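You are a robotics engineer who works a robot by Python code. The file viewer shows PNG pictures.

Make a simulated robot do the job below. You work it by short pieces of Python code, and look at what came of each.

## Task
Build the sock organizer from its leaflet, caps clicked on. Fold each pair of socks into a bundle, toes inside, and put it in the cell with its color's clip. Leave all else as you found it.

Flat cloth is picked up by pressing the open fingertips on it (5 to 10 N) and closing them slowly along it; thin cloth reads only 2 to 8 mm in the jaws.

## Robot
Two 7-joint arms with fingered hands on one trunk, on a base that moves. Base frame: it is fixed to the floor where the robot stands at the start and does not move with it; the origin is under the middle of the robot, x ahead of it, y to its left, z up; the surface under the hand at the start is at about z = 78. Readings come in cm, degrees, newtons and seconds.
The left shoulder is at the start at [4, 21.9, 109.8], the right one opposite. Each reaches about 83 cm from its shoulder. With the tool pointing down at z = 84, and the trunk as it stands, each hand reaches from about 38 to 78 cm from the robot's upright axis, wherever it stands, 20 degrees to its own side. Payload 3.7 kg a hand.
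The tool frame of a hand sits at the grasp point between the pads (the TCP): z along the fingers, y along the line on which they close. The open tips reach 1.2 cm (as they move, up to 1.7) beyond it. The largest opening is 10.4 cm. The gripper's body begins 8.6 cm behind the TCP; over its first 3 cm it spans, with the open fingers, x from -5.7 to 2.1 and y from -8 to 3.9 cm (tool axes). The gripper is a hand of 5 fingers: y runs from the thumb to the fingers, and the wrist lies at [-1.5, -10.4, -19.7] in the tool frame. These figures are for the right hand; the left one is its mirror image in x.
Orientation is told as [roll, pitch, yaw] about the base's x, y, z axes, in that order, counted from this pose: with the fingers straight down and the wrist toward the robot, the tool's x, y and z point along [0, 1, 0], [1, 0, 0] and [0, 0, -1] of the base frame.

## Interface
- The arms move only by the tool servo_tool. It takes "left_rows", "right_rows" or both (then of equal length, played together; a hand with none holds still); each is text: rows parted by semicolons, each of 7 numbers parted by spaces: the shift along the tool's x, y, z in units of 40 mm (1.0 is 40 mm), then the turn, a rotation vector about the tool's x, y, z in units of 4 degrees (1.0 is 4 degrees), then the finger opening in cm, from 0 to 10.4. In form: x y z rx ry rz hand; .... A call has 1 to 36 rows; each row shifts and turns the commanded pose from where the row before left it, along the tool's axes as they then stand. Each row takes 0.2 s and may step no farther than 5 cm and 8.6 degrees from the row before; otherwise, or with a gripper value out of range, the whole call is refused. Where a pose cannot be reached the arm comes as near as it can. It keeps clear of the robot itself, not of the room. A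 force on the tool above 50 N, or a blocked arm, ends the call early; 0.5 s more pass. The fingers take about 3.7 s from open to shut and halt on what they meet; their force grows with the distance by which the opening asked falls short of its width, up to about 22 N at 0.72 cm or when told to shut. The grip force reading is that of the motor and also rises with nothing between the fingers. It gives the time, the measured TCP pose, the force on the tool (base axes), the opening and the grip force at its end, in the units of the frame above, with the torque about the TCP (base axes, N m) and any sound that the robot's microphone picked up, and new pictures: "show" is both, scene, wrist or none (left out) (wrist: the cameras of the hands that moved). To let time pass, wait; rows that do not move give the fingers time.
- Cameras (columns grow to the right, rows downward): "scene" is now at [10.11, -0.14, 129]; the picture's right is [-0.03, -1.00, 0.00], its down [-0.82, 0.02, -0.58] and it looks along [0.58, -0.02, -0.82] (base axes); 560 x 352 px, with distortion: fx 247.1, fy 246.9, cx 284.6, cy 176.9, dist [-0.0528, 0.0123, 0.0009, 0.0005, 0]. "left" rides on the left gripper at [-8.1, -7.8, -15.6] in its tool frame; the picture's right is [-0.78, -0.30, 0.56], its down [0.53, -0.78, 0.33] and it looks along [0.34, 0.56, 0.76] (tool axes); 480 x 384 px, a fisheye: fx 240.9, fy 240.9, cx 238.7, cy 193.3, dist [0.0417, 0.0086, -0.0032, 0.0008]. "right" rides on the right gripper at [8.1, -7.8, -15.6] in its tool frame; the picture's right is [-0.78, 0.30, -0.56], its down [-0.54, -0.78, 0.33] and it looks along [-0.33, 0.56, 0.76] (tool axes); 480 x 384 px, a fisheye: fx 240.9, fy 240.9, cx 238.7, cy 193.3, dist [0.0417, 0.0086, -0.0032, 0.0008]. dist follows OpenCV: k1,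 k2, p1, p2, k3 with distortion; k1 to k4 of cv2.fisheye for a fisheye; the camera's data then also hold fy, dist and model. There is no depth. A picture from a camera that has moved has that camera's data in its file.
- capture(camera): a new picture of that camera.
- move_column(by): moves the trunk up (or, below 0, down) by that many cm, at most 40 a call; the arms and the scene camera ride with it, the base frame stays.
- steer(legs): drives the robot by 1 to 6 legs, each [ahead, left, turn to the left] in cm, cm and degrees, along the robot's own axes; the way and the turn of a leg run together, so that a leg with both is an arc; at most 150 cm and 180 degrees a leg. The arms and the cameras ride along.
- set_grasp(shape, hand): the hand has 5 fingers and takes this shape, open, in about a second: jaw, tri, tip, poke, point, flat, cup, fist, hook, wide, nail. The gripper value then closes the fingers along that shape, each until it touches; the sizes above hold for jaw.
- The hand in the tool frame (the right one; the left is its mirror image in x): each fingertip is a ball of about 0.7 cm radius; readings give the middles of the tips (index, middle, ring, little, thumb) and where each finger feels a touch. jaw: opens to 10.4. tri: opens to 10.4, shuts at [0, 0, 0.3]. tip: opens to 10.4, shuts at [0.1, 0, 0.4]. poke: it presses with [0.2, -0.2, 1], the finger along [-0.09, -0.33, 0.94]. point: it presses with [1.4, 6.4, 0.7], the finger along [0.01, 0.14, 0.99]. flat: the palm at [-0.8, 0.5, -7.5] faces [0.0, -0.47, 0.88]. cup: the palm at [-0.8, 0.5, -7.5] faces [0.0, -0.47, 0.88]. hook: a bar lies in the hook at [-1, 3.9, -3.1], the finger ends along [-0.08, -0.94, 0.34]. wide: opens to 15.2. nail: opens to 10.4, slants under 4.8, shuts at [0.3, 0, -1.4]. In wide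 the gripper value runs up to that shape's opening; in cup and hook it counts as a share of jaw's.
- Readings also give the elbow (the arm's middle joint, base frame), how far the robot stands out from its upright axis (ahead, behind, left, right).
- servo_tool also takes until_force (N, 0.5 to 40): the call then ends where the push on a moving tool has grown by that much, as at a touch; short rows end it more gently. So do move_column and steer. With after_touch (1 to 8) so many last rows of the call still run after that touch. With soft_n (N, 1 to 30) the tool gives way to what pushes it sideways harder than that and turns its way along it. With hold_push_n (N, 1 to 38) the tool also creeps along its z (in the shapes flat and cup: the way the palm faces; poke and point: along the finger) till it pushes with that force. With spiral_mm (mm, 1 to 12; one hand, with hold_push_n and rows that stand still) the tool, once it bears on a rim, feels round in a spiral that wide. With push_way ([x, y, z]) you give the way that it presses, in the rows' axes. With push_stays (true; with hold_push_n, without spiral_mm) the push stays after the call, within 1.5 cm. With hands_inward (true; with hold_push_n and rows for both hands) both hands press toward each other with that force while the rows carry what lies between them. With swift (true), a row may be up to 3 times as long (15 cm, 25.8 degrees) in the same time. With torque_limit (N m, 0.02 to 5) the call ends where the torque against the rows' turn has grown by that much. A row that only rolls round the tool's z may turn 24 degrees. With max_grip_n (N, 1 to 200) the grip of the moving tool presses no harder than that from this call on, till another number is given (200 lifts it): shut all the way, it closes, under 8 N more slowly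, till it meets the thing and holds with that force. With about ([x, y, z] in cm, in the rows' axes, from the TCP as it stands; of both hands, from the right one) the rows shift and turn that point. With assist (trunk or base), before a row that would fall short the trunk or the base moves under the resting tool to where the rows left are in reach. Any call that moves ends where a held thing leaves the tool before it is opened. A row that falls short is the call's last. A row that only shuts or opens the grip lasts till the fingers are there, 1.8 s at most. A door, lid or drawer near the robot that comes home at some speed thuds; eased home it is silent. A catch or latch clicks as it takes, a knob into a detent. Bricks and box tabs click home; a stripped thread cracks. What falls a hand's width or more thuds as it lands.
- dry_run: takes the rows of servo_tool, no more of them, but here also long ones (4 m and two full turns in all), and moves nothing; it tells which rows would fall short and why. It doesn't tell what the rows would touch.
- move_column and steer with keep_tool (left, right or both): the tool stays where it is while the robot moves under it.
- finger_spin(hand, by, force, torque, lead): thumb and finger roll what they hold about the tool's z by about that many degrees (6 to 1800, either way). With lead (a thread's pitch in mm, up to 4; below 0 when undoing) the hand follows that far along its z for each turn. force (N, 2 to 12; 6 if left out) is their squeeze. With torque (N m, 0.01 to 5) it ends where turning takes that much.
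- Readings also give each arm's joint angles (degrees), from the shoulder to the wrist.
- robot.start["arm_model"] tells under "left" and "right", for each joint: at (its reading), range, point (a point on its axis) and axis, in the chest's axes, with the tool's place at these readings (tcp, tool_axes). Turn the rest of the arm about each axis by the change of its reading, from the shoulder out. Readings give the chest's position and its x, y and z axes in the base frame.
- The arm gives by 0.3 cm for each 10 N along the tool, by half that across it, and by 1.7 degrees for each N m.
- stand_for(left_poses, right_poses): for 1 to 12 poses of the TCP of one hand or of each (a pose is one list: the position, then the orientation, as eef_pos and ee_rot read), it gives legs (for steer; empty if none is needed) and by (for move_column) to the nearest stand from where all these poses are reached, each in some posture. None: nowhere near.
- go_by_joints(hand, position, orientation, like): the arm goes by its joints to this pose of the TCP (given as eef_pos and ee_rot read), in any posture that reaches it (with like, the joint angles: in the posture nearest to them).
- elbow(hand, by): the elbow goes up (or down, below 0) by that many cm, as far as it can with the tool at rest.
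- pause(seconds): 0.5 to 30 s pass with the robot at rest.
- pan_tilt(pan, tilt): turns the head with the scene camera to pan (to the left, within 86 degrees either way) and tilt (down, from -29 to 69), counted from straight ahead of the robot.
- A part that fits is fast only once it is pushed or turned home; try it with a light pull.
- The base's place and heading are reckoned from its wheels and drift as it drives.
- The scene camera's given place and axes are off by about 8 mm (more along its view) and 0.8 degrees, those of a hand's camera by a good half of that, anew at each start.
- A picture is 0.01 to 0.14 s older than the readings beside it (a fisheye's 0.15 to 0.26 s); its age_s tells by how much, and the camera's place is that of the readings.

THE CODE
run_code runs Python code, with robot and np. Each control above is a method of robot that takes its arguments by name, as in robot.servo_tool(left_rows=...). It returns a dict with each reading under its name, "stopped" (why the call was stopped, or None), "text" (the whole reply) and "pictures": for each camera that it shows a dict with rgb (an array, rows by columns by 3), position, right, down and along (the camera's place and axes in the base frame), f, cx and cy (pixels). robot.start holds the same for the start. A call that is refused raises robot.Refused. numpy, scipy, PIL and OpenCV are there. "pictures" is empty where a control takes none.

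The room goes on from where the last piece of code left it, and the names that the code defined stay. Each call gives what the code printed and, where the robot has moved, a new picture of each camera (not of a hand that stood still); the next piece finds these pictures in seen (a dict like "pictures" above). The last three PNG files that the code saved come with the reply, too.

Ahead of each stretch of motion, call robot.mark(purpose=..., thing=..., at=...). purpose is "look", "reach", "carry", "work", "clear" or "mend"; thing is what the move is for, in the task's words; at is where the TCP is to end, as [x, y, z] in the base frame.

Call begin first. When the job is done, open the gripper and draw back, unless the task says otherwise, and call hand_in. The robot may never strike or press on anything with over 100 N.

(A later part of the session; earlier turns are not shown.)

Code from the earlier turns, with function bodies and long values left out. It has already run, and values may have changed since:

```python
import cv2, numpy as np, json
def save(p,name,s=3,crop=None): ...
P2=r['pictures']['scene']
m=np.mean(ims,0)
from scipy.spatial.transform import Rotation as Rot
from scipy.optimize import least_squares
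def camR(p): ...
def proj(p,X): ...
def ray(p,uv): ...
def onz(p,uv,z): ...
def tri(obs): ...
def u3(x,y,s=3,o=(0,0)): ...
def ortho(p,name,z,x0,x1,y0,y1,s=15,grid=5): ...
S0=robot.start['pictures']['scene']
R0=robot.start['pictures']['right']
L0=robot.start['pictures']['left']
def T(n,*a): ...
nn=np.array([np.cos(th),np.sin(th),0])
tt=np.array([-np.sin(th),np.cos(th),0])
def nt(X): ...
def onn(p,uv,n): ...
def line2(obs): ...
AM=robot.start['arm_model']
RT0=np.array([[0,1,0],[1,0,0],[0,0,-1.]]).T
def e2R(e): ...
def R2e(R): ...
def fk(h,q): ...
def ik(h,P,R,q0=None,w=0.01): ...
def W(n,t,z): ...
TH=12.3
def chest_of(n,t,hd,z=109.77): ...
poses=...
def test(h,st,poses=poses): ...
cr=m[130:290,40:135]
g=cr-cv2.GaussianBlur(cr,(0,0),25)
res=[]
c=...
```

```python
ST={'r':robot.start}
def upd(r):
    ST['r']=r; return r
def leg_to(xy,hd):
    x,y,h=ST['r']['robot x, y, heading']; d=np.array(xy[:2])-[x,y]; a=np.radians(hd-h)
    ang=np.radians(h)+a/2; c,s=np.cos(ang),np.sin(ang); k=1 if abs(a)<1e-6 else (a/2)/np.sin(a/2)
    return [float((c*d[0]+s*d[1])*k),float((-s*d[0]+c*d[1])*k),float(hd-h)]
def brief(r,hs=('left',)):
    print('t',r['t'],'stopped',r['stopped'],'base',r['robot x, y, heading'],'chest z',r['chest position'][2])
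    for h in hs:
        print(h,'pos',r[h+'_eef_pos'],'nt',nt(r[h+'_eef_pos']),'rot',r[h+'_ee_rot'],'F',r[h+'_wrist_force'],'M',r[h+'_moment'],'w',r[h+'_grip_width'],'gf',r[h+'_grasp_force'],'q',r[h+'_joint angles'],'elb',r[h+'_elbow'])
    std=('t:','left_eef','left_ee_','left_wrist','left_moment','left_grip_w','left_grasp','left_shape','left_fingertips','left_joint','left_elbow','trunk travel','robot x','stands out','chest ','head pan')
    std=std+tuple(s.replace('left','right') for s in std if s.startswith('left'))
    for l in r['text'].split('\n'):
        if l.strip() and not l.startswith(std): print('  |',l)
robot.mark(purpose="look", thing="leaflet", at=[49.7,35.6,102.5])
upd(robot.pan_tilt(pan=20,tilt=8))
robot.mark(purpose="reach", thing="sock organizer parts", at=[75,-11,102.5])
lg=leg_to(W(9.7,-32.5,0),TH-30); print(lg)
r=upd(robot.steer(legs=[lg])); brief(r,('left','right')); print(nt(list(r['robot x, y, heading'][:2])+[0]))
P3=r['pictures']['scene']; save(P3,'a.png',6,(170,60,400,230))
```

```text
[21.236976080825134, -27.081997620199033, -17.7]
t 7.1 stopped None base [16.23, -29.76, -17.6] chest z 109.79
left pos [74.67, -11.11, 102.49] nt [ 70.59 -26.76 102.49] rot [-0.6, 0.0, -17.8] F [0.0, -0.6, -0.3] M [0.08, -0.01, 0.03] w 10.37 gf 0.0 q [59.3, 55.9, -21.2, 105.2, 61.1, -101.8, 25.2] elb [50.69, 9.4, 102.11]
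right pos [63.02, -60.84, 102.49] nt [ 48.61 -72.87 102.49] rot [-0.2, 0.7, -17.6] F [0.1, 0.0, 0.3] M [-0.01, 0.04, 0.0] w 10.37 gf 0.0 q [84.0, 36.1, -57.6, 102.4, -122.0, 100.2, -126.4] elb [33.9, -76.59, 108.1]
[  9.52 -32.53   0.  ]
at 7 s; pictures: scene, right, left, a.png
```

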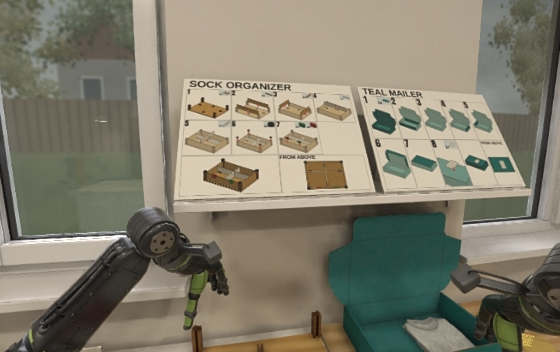

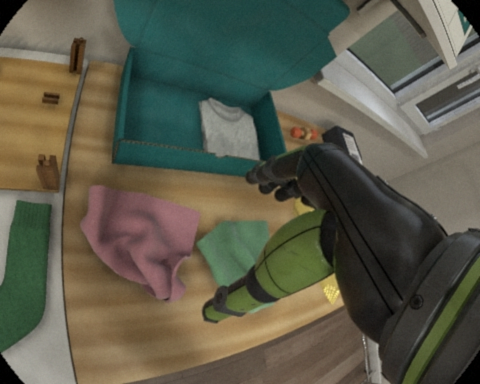

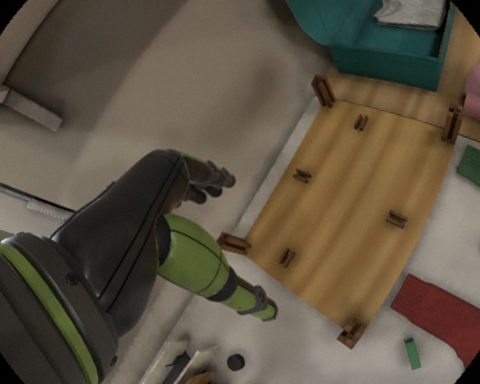

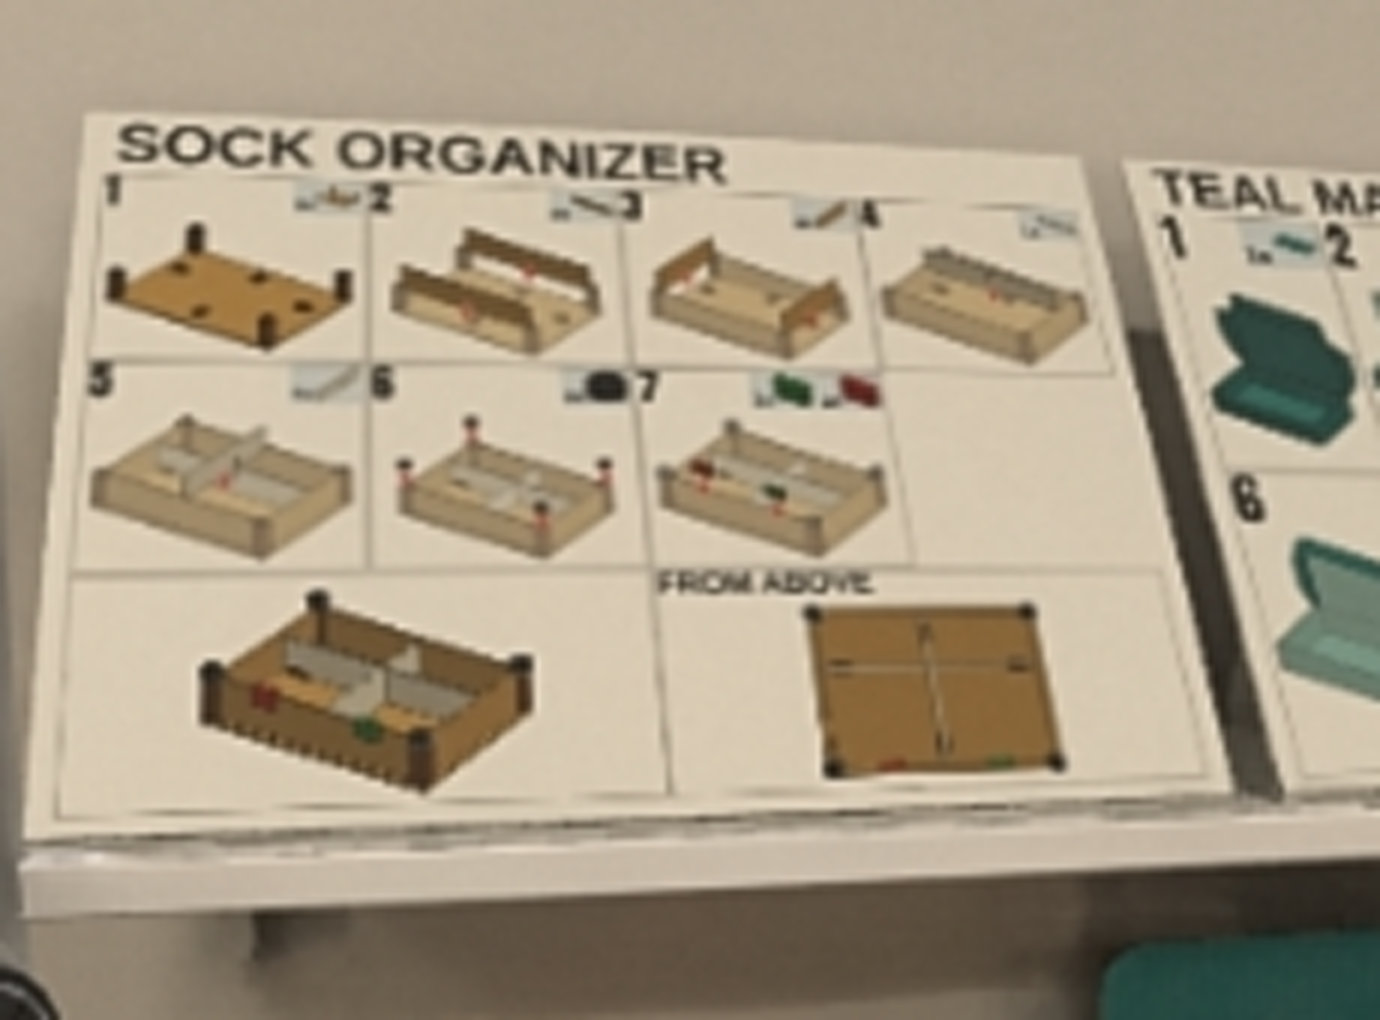

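```python
robot.mark(purpose="look", thing="sock organizer parts", at=[74.7,-11.1,102.5])
r=upd(robot.pan_tilt(pan=42,tilt=46))
PICS={}
def snap(cam,name=None,n=6):
    ims=[]
    for i in range(n):
        c=robot.capture(camera=cam); p=c['pictures'][cam]; ims.append(p['rgb'].astype(np.float32))
    p=dict(p); p['avg']=np.mean(ims[1:] if n>2 else ims,0); p['rgb']=np.clip(p['avg']+.5,0,255).astype(np.uint8); p['cam']=cam
    rr=ST['r']
    if cam!='scene':
        p['tcp']=np.array(rr[cam+'_eef_pos']); p['R']=e2R(rr[cam+'_ee_rot']); p['tips']=np.array(rr[cam+'_fingertips']); p['q']=rr[cam+'_joint angles']
    if name: PICS[name]=p
    return p
L1=snap('left','L1'); R1=snap('right','R1'); S1=snap('scene','S1')
print(c.keys())
save(S1,'a.png',3); save(L1,'b.png',5,(200,60,480,384))
def gam(p,g=0.7): return (255*(p['avg']/255)**g).clip(0,255).astype(np.uint8)
save(gam(L1),'b.png',5,(200,60,480,384))
```

```text
Traceback (most recent call last):
  File "code11", line 16, in <module>
    print(c.keys())
          ^^^^^^
AttributeError: 'numpy.ndarray' object has no attribute 'keys'
at 9 s; pictures: scene
```

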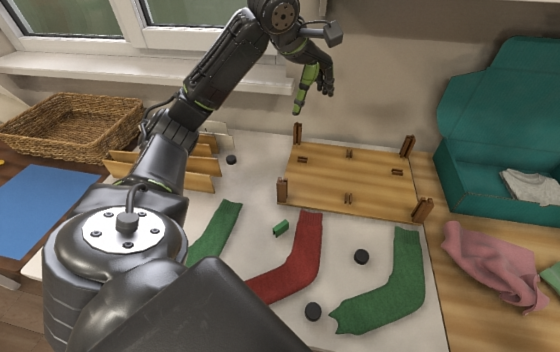

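```python
def gam(p,g=0.7): 
    a=p['avg'] if 'avg' in p else p['rgb'].astype(np.float32)
    return (255*(a/255)**g).clip(0,255).astype(np.uint8)
save(S1,'a.png',6,(190,100,460,345))
save(gam(L1),'b.png',5,(200,60,480,384))
save(gam(R1),'c.png',6,(0,20,140,260))
```

```text
at 9 s; pictures: a.png, b.png, c.png
```

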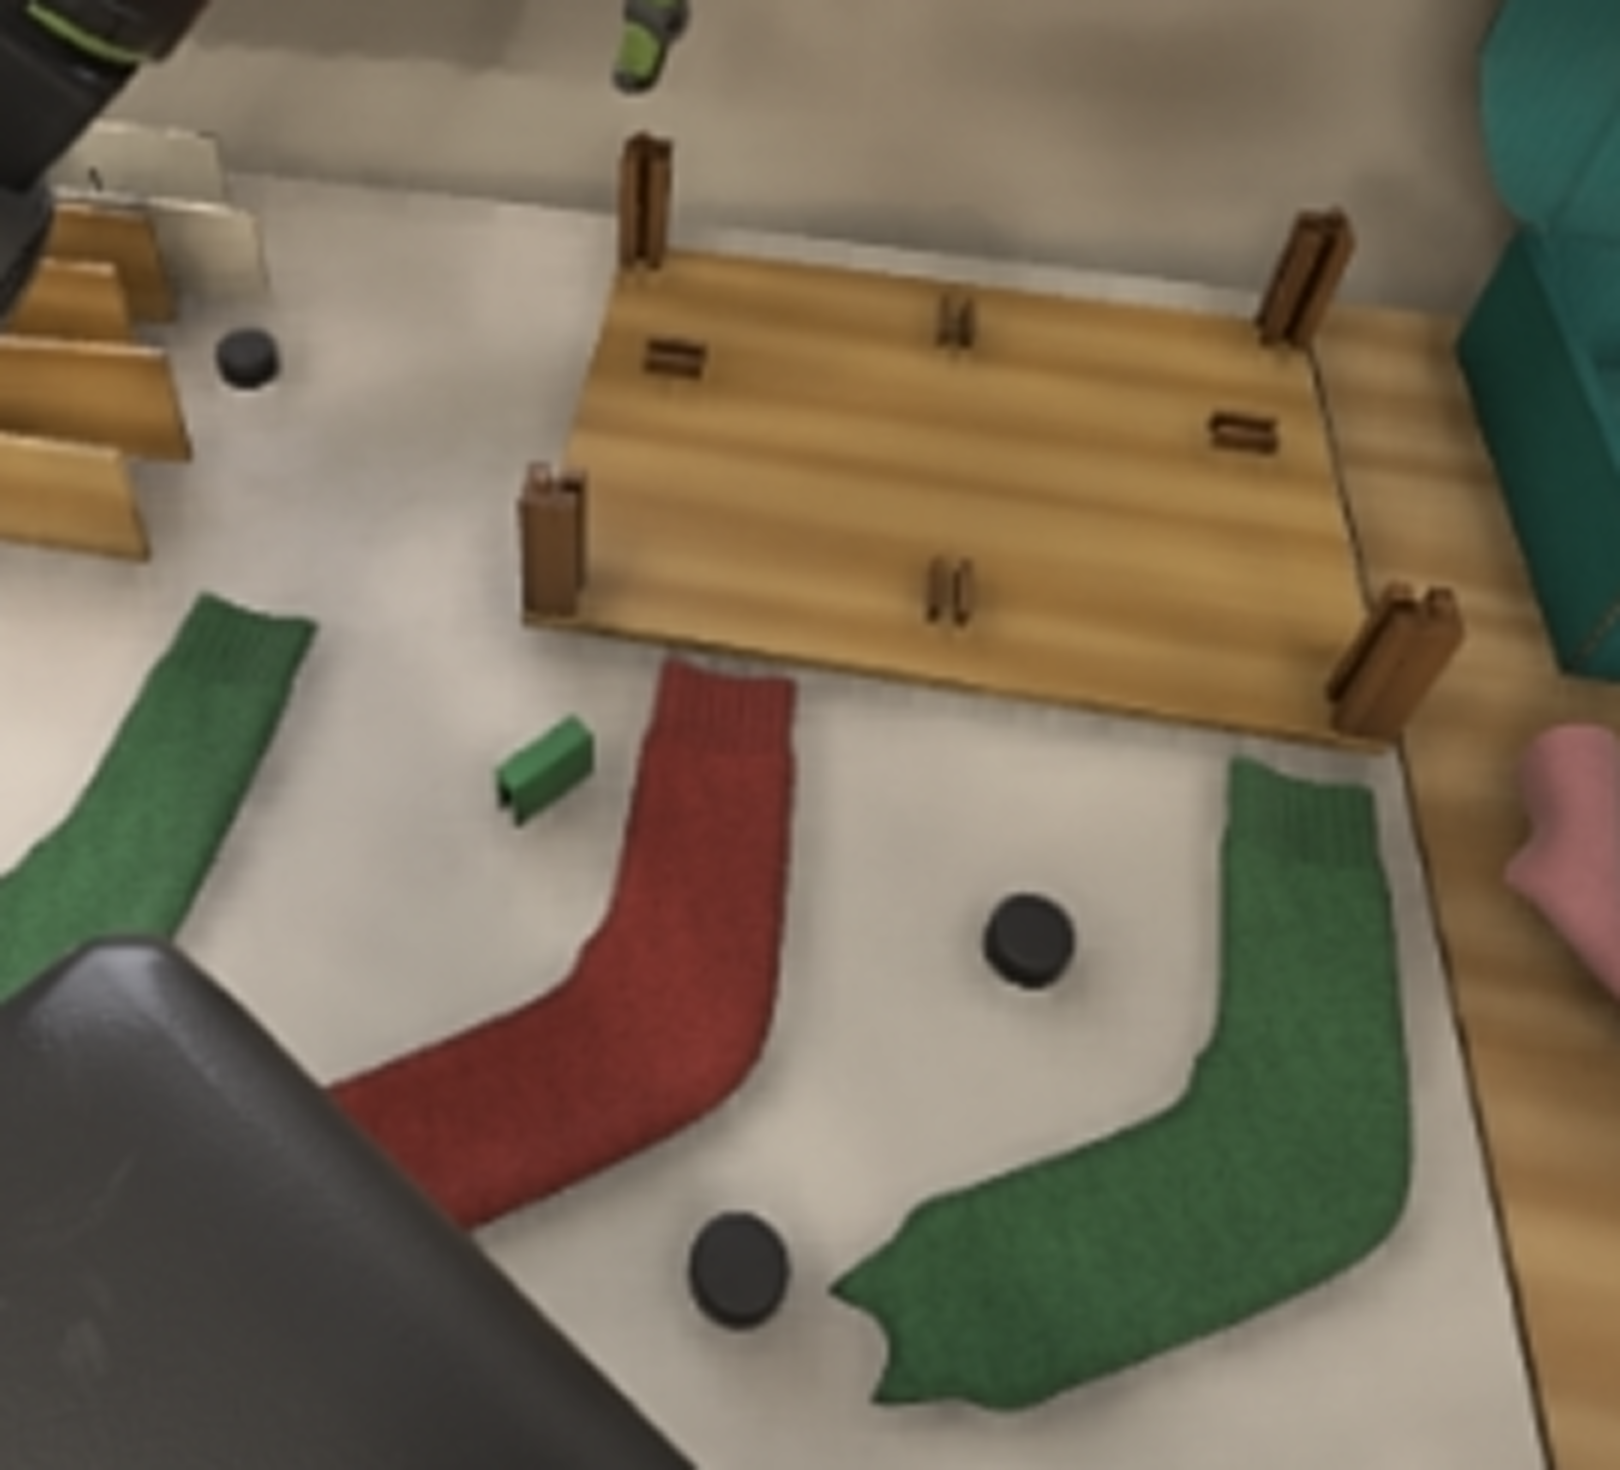

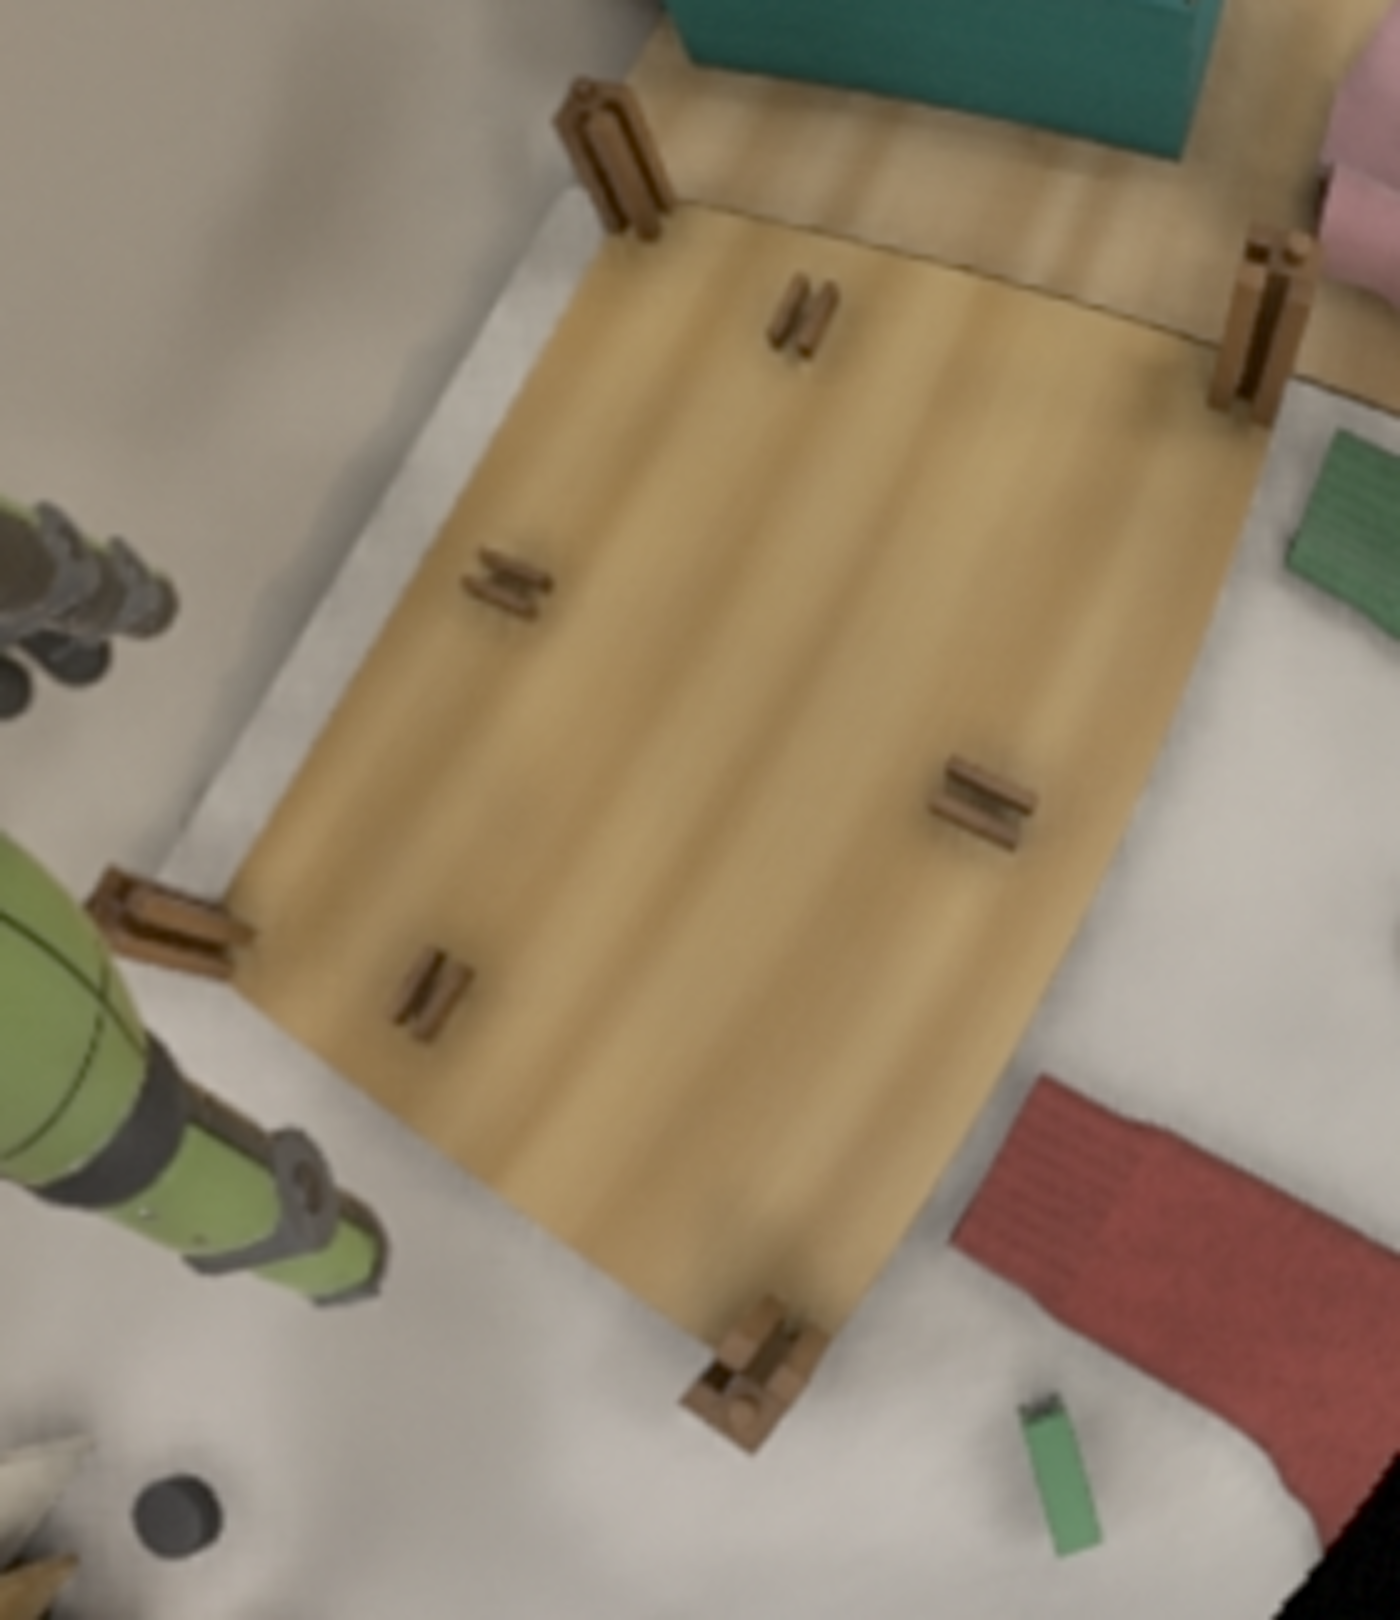

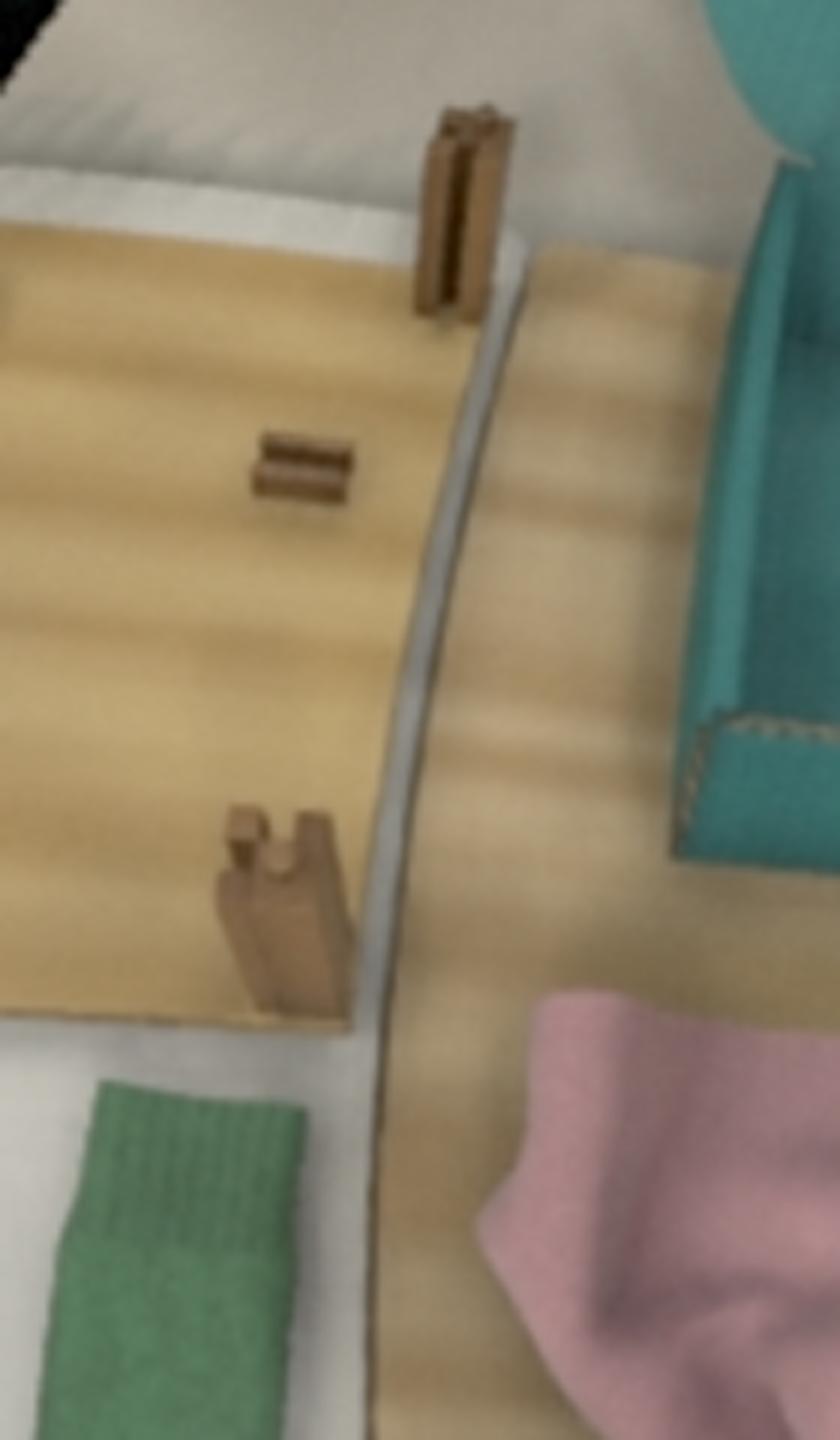

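```python
from scipy.spatial.transform import Slerp
GRIP={'left':10.4,'right':10.4}
def cur(h): r=ST['r']; return np.array(r[h+'_eef_pos'],float),e2R(r[h+'_ee_rot'])
def Ry_(yaw,roll=0,pitch=0):
    # orientation in table frame: roll about n, pitch about t, then yaw
    return Rot.from_euler('z',TH+yaw,degrees=True).as_matrix()@Rot.from_euler('xy',[roll,pitch],degrees=True).as_matrix()@RT0
def rows_of(P0,R0,poses):
    out=[]; P,R=P0,R0
    for p,r,g in poses:
        d=R.T@(p-P)/4; rv=np.degrees(Rot.from_matrix(R.T@r).as_rotvec())/4
        out.append(' '.join('%.4f'%v for v in list(d)+list(rv))+' %.2f'%g); P,R=p,r
    return ';'.join(out)
def plan(h,way,step=3.5,astep=7,blend=3.0,n=None,start=None,ease=True):
    # way: list of (P,R or None,grip or None); rounded corners, eased ends
    P0,R0=start if start else cur(h); Ps=[P0];Rs=[R0];Gs=[GRIP[h]]
    for w in way:
        Ps.append(np.array(w[0],float)); Rs.append(w[1] if len(w)>1 and w[1] is not None else Rs[-1]); Gs.append(w[2] if len(w)>2 and w[2] is not None else Gs[-1])
    L=[max(np.linalg.norm(Ps[i+1]-Ps[i])/step,np.degrees(Rot.from_matrix(Rs[i].T@Rs[i+1]).magnitude())/astep,1e-3) for i in range(len(way))]
    S=np.r_[0,np.cumsum(L)]; Ps=np.array(Ps); sl=Slerp(S,Rot.from_matrix(np.array(Rs)))
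    tot=S[-1]
    if ease:
        N=n or int(np.ceil(tot+min(2,tot*.5+.3))); v=np.ones(N)
        for i in range(N): v[i]=min(1,(i+.8)/2.2,(N-i-.35)/2.4)
    else:
        N=n or int(np.ceil(tot)); v=np.ones(N)
    s=np.cumsum(v)/v.sum()*tot; s[-1]=tot; out=[]
    for si in s:
        b=min(blend/step,si,tot-si); ss=np.clip(si+np.linspace(-b,b,9),0,tot)
        p=np.array([np.interp(ss,S,Ps[:,k]).mean() for k in range(3)])
        out.append((p,sl(ss).mean().as_matrix(),float(np.interp(si,S,Gs))))
    return (P0,R0),out
def go(h,way,step=3.5,astep=7,blend=3.0,hold=0,dry=False,ease=True,n=None,quiet=False,**kw):
    (P0,R0),ps=plan(h,way,step,astep,blend,n=n,ease=ease); ps=ps+[ps[-1]]*hold
    if dry:
        r=robot.dry_run(**{h+'_rows':rows_of(P0,R0,ps[:36])}); print(len(ps),r['text']); return r
    while ps:
        ch,ps=ps[:36],ps[36:]
        r=upd(robot.servo_tool(**{h+'_rows':rows_of(P0,R0,ch)},**kw)); GRIP[h]=ch[-1][2]
        P0,R0=ch[-1][:2]
        if r['stopped']: break
    if not quiet: brief(r,(h,))
    return r
def mark(p,th,at): robot.mark(purpose=p,thing=th,at=[float(round(v,1)) for v in at])
tg=W(58.5,12.7,94)
go('left',[(tg,Ry_(0),5.0)],dry=True)
mark('reach','long wall',tg)
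go('left',[(tg,Ry_(0),5.0)]); print(tg)
L2=snap('left','L2'); S2=snap('scene','S2'); save(gam(L2),'a.png',3)
```

```text
15 every row is in reach
left fingertips at the last pose, as now bent (base frame): [[60.2, 25.5, 93.8], [59.9, 27.2, 93.7], [59.6, 28.8, 94.1], [59.0, 30.2, 96.0], [48.6, 23.6, 93.9]]
t 12.0 stopped None base [16.23, -29.76, -17.6] chest z 109.79
left pos [54.41, 24.95, 93.96] nt [58.48 12.79 93.96] rot [-0.1, -0.2, 12.4] F [-0.2, 0.1, 0.1] M [-0.01, -0.01, 0.0] w 5.0 gf 0.1 q [-30.5, 47.8, 84.4, 109.7, 61.6, -101.1, -3.4] elb [24.9, 16.4, 92.7]
  | left joints allow a turn about the tool's z of: [100.0, -70.0]
[54.45 24.87 94.  ]
at 12 s; pictures: scene, left, a.png
```

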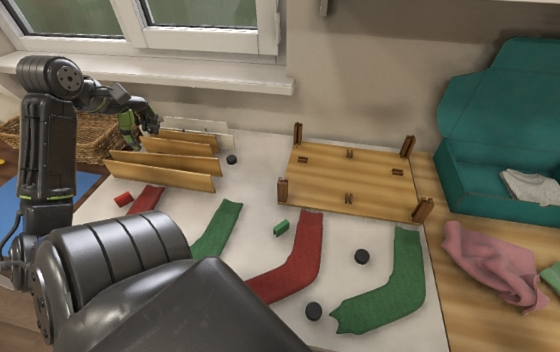

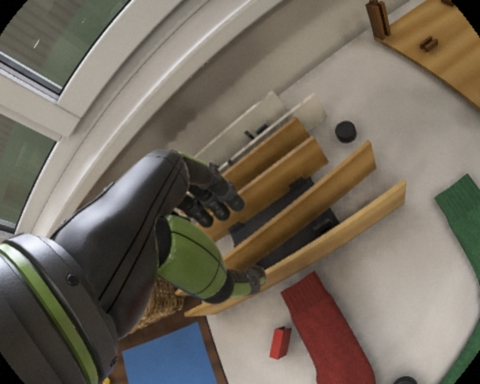

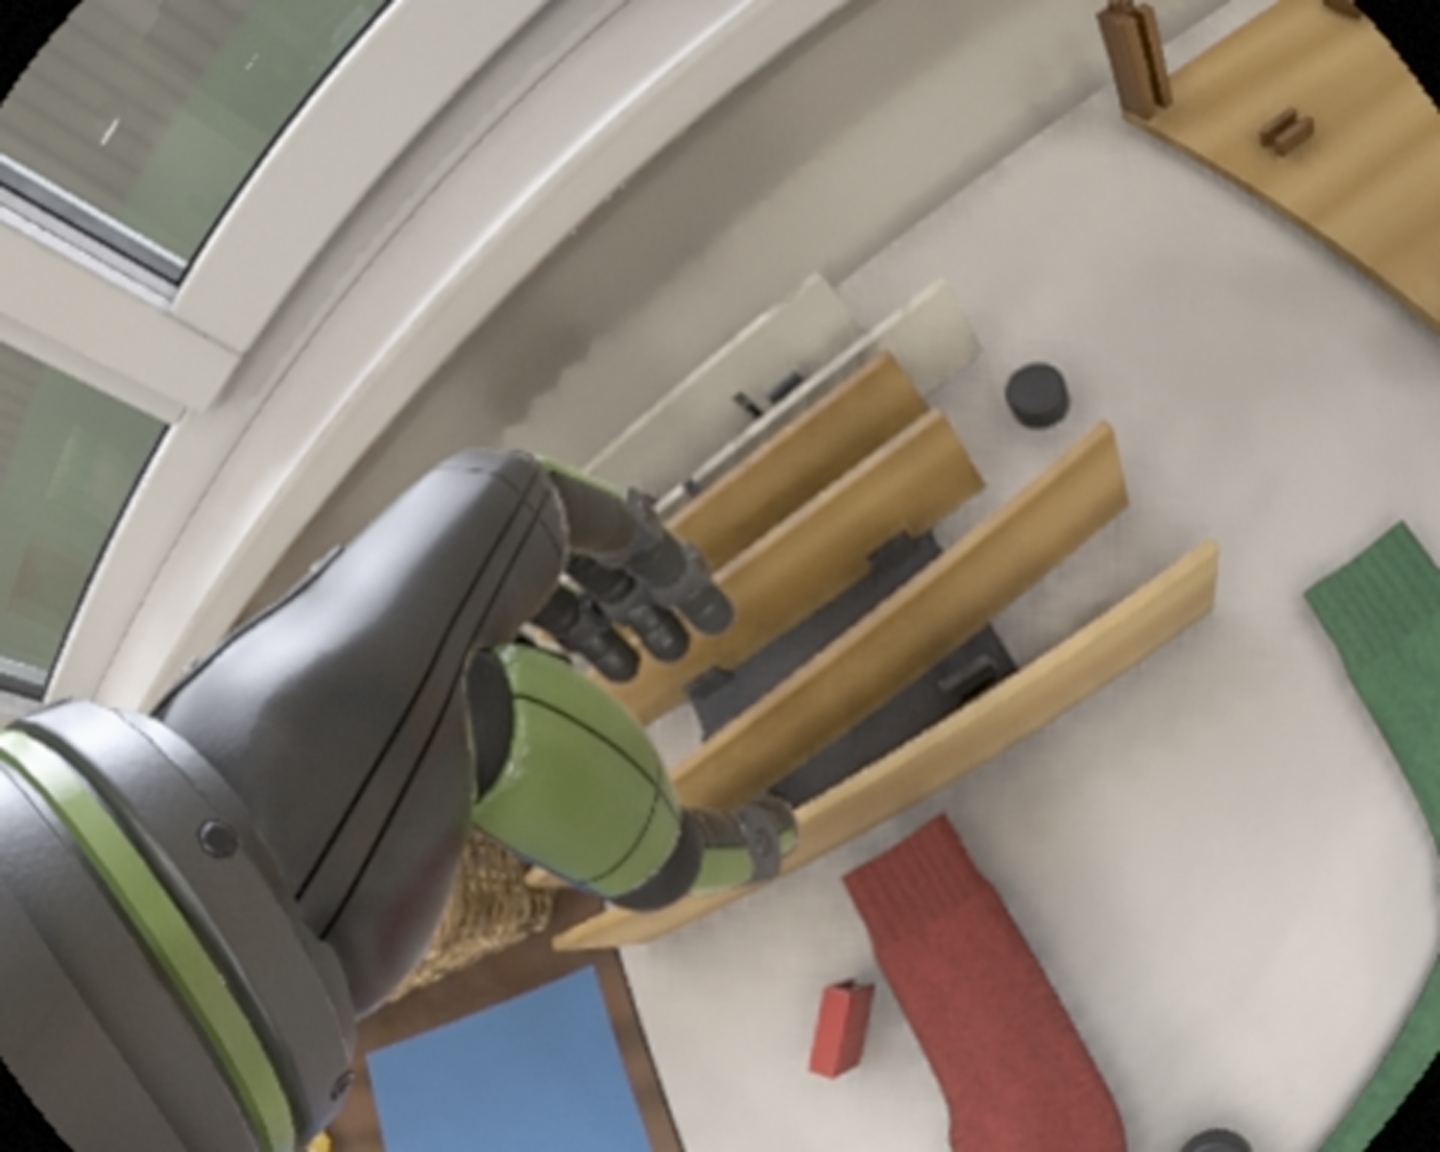

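```python
save(gam(L2),'a.png',7,(250,80,480,310))
save(gam(L2),'b.png',8,(160,250,330,384))
save(S2,'c.png',9,(90,105,260,265))
```

```text
at 12 s; pictures: a.png, b.png, c.png
```

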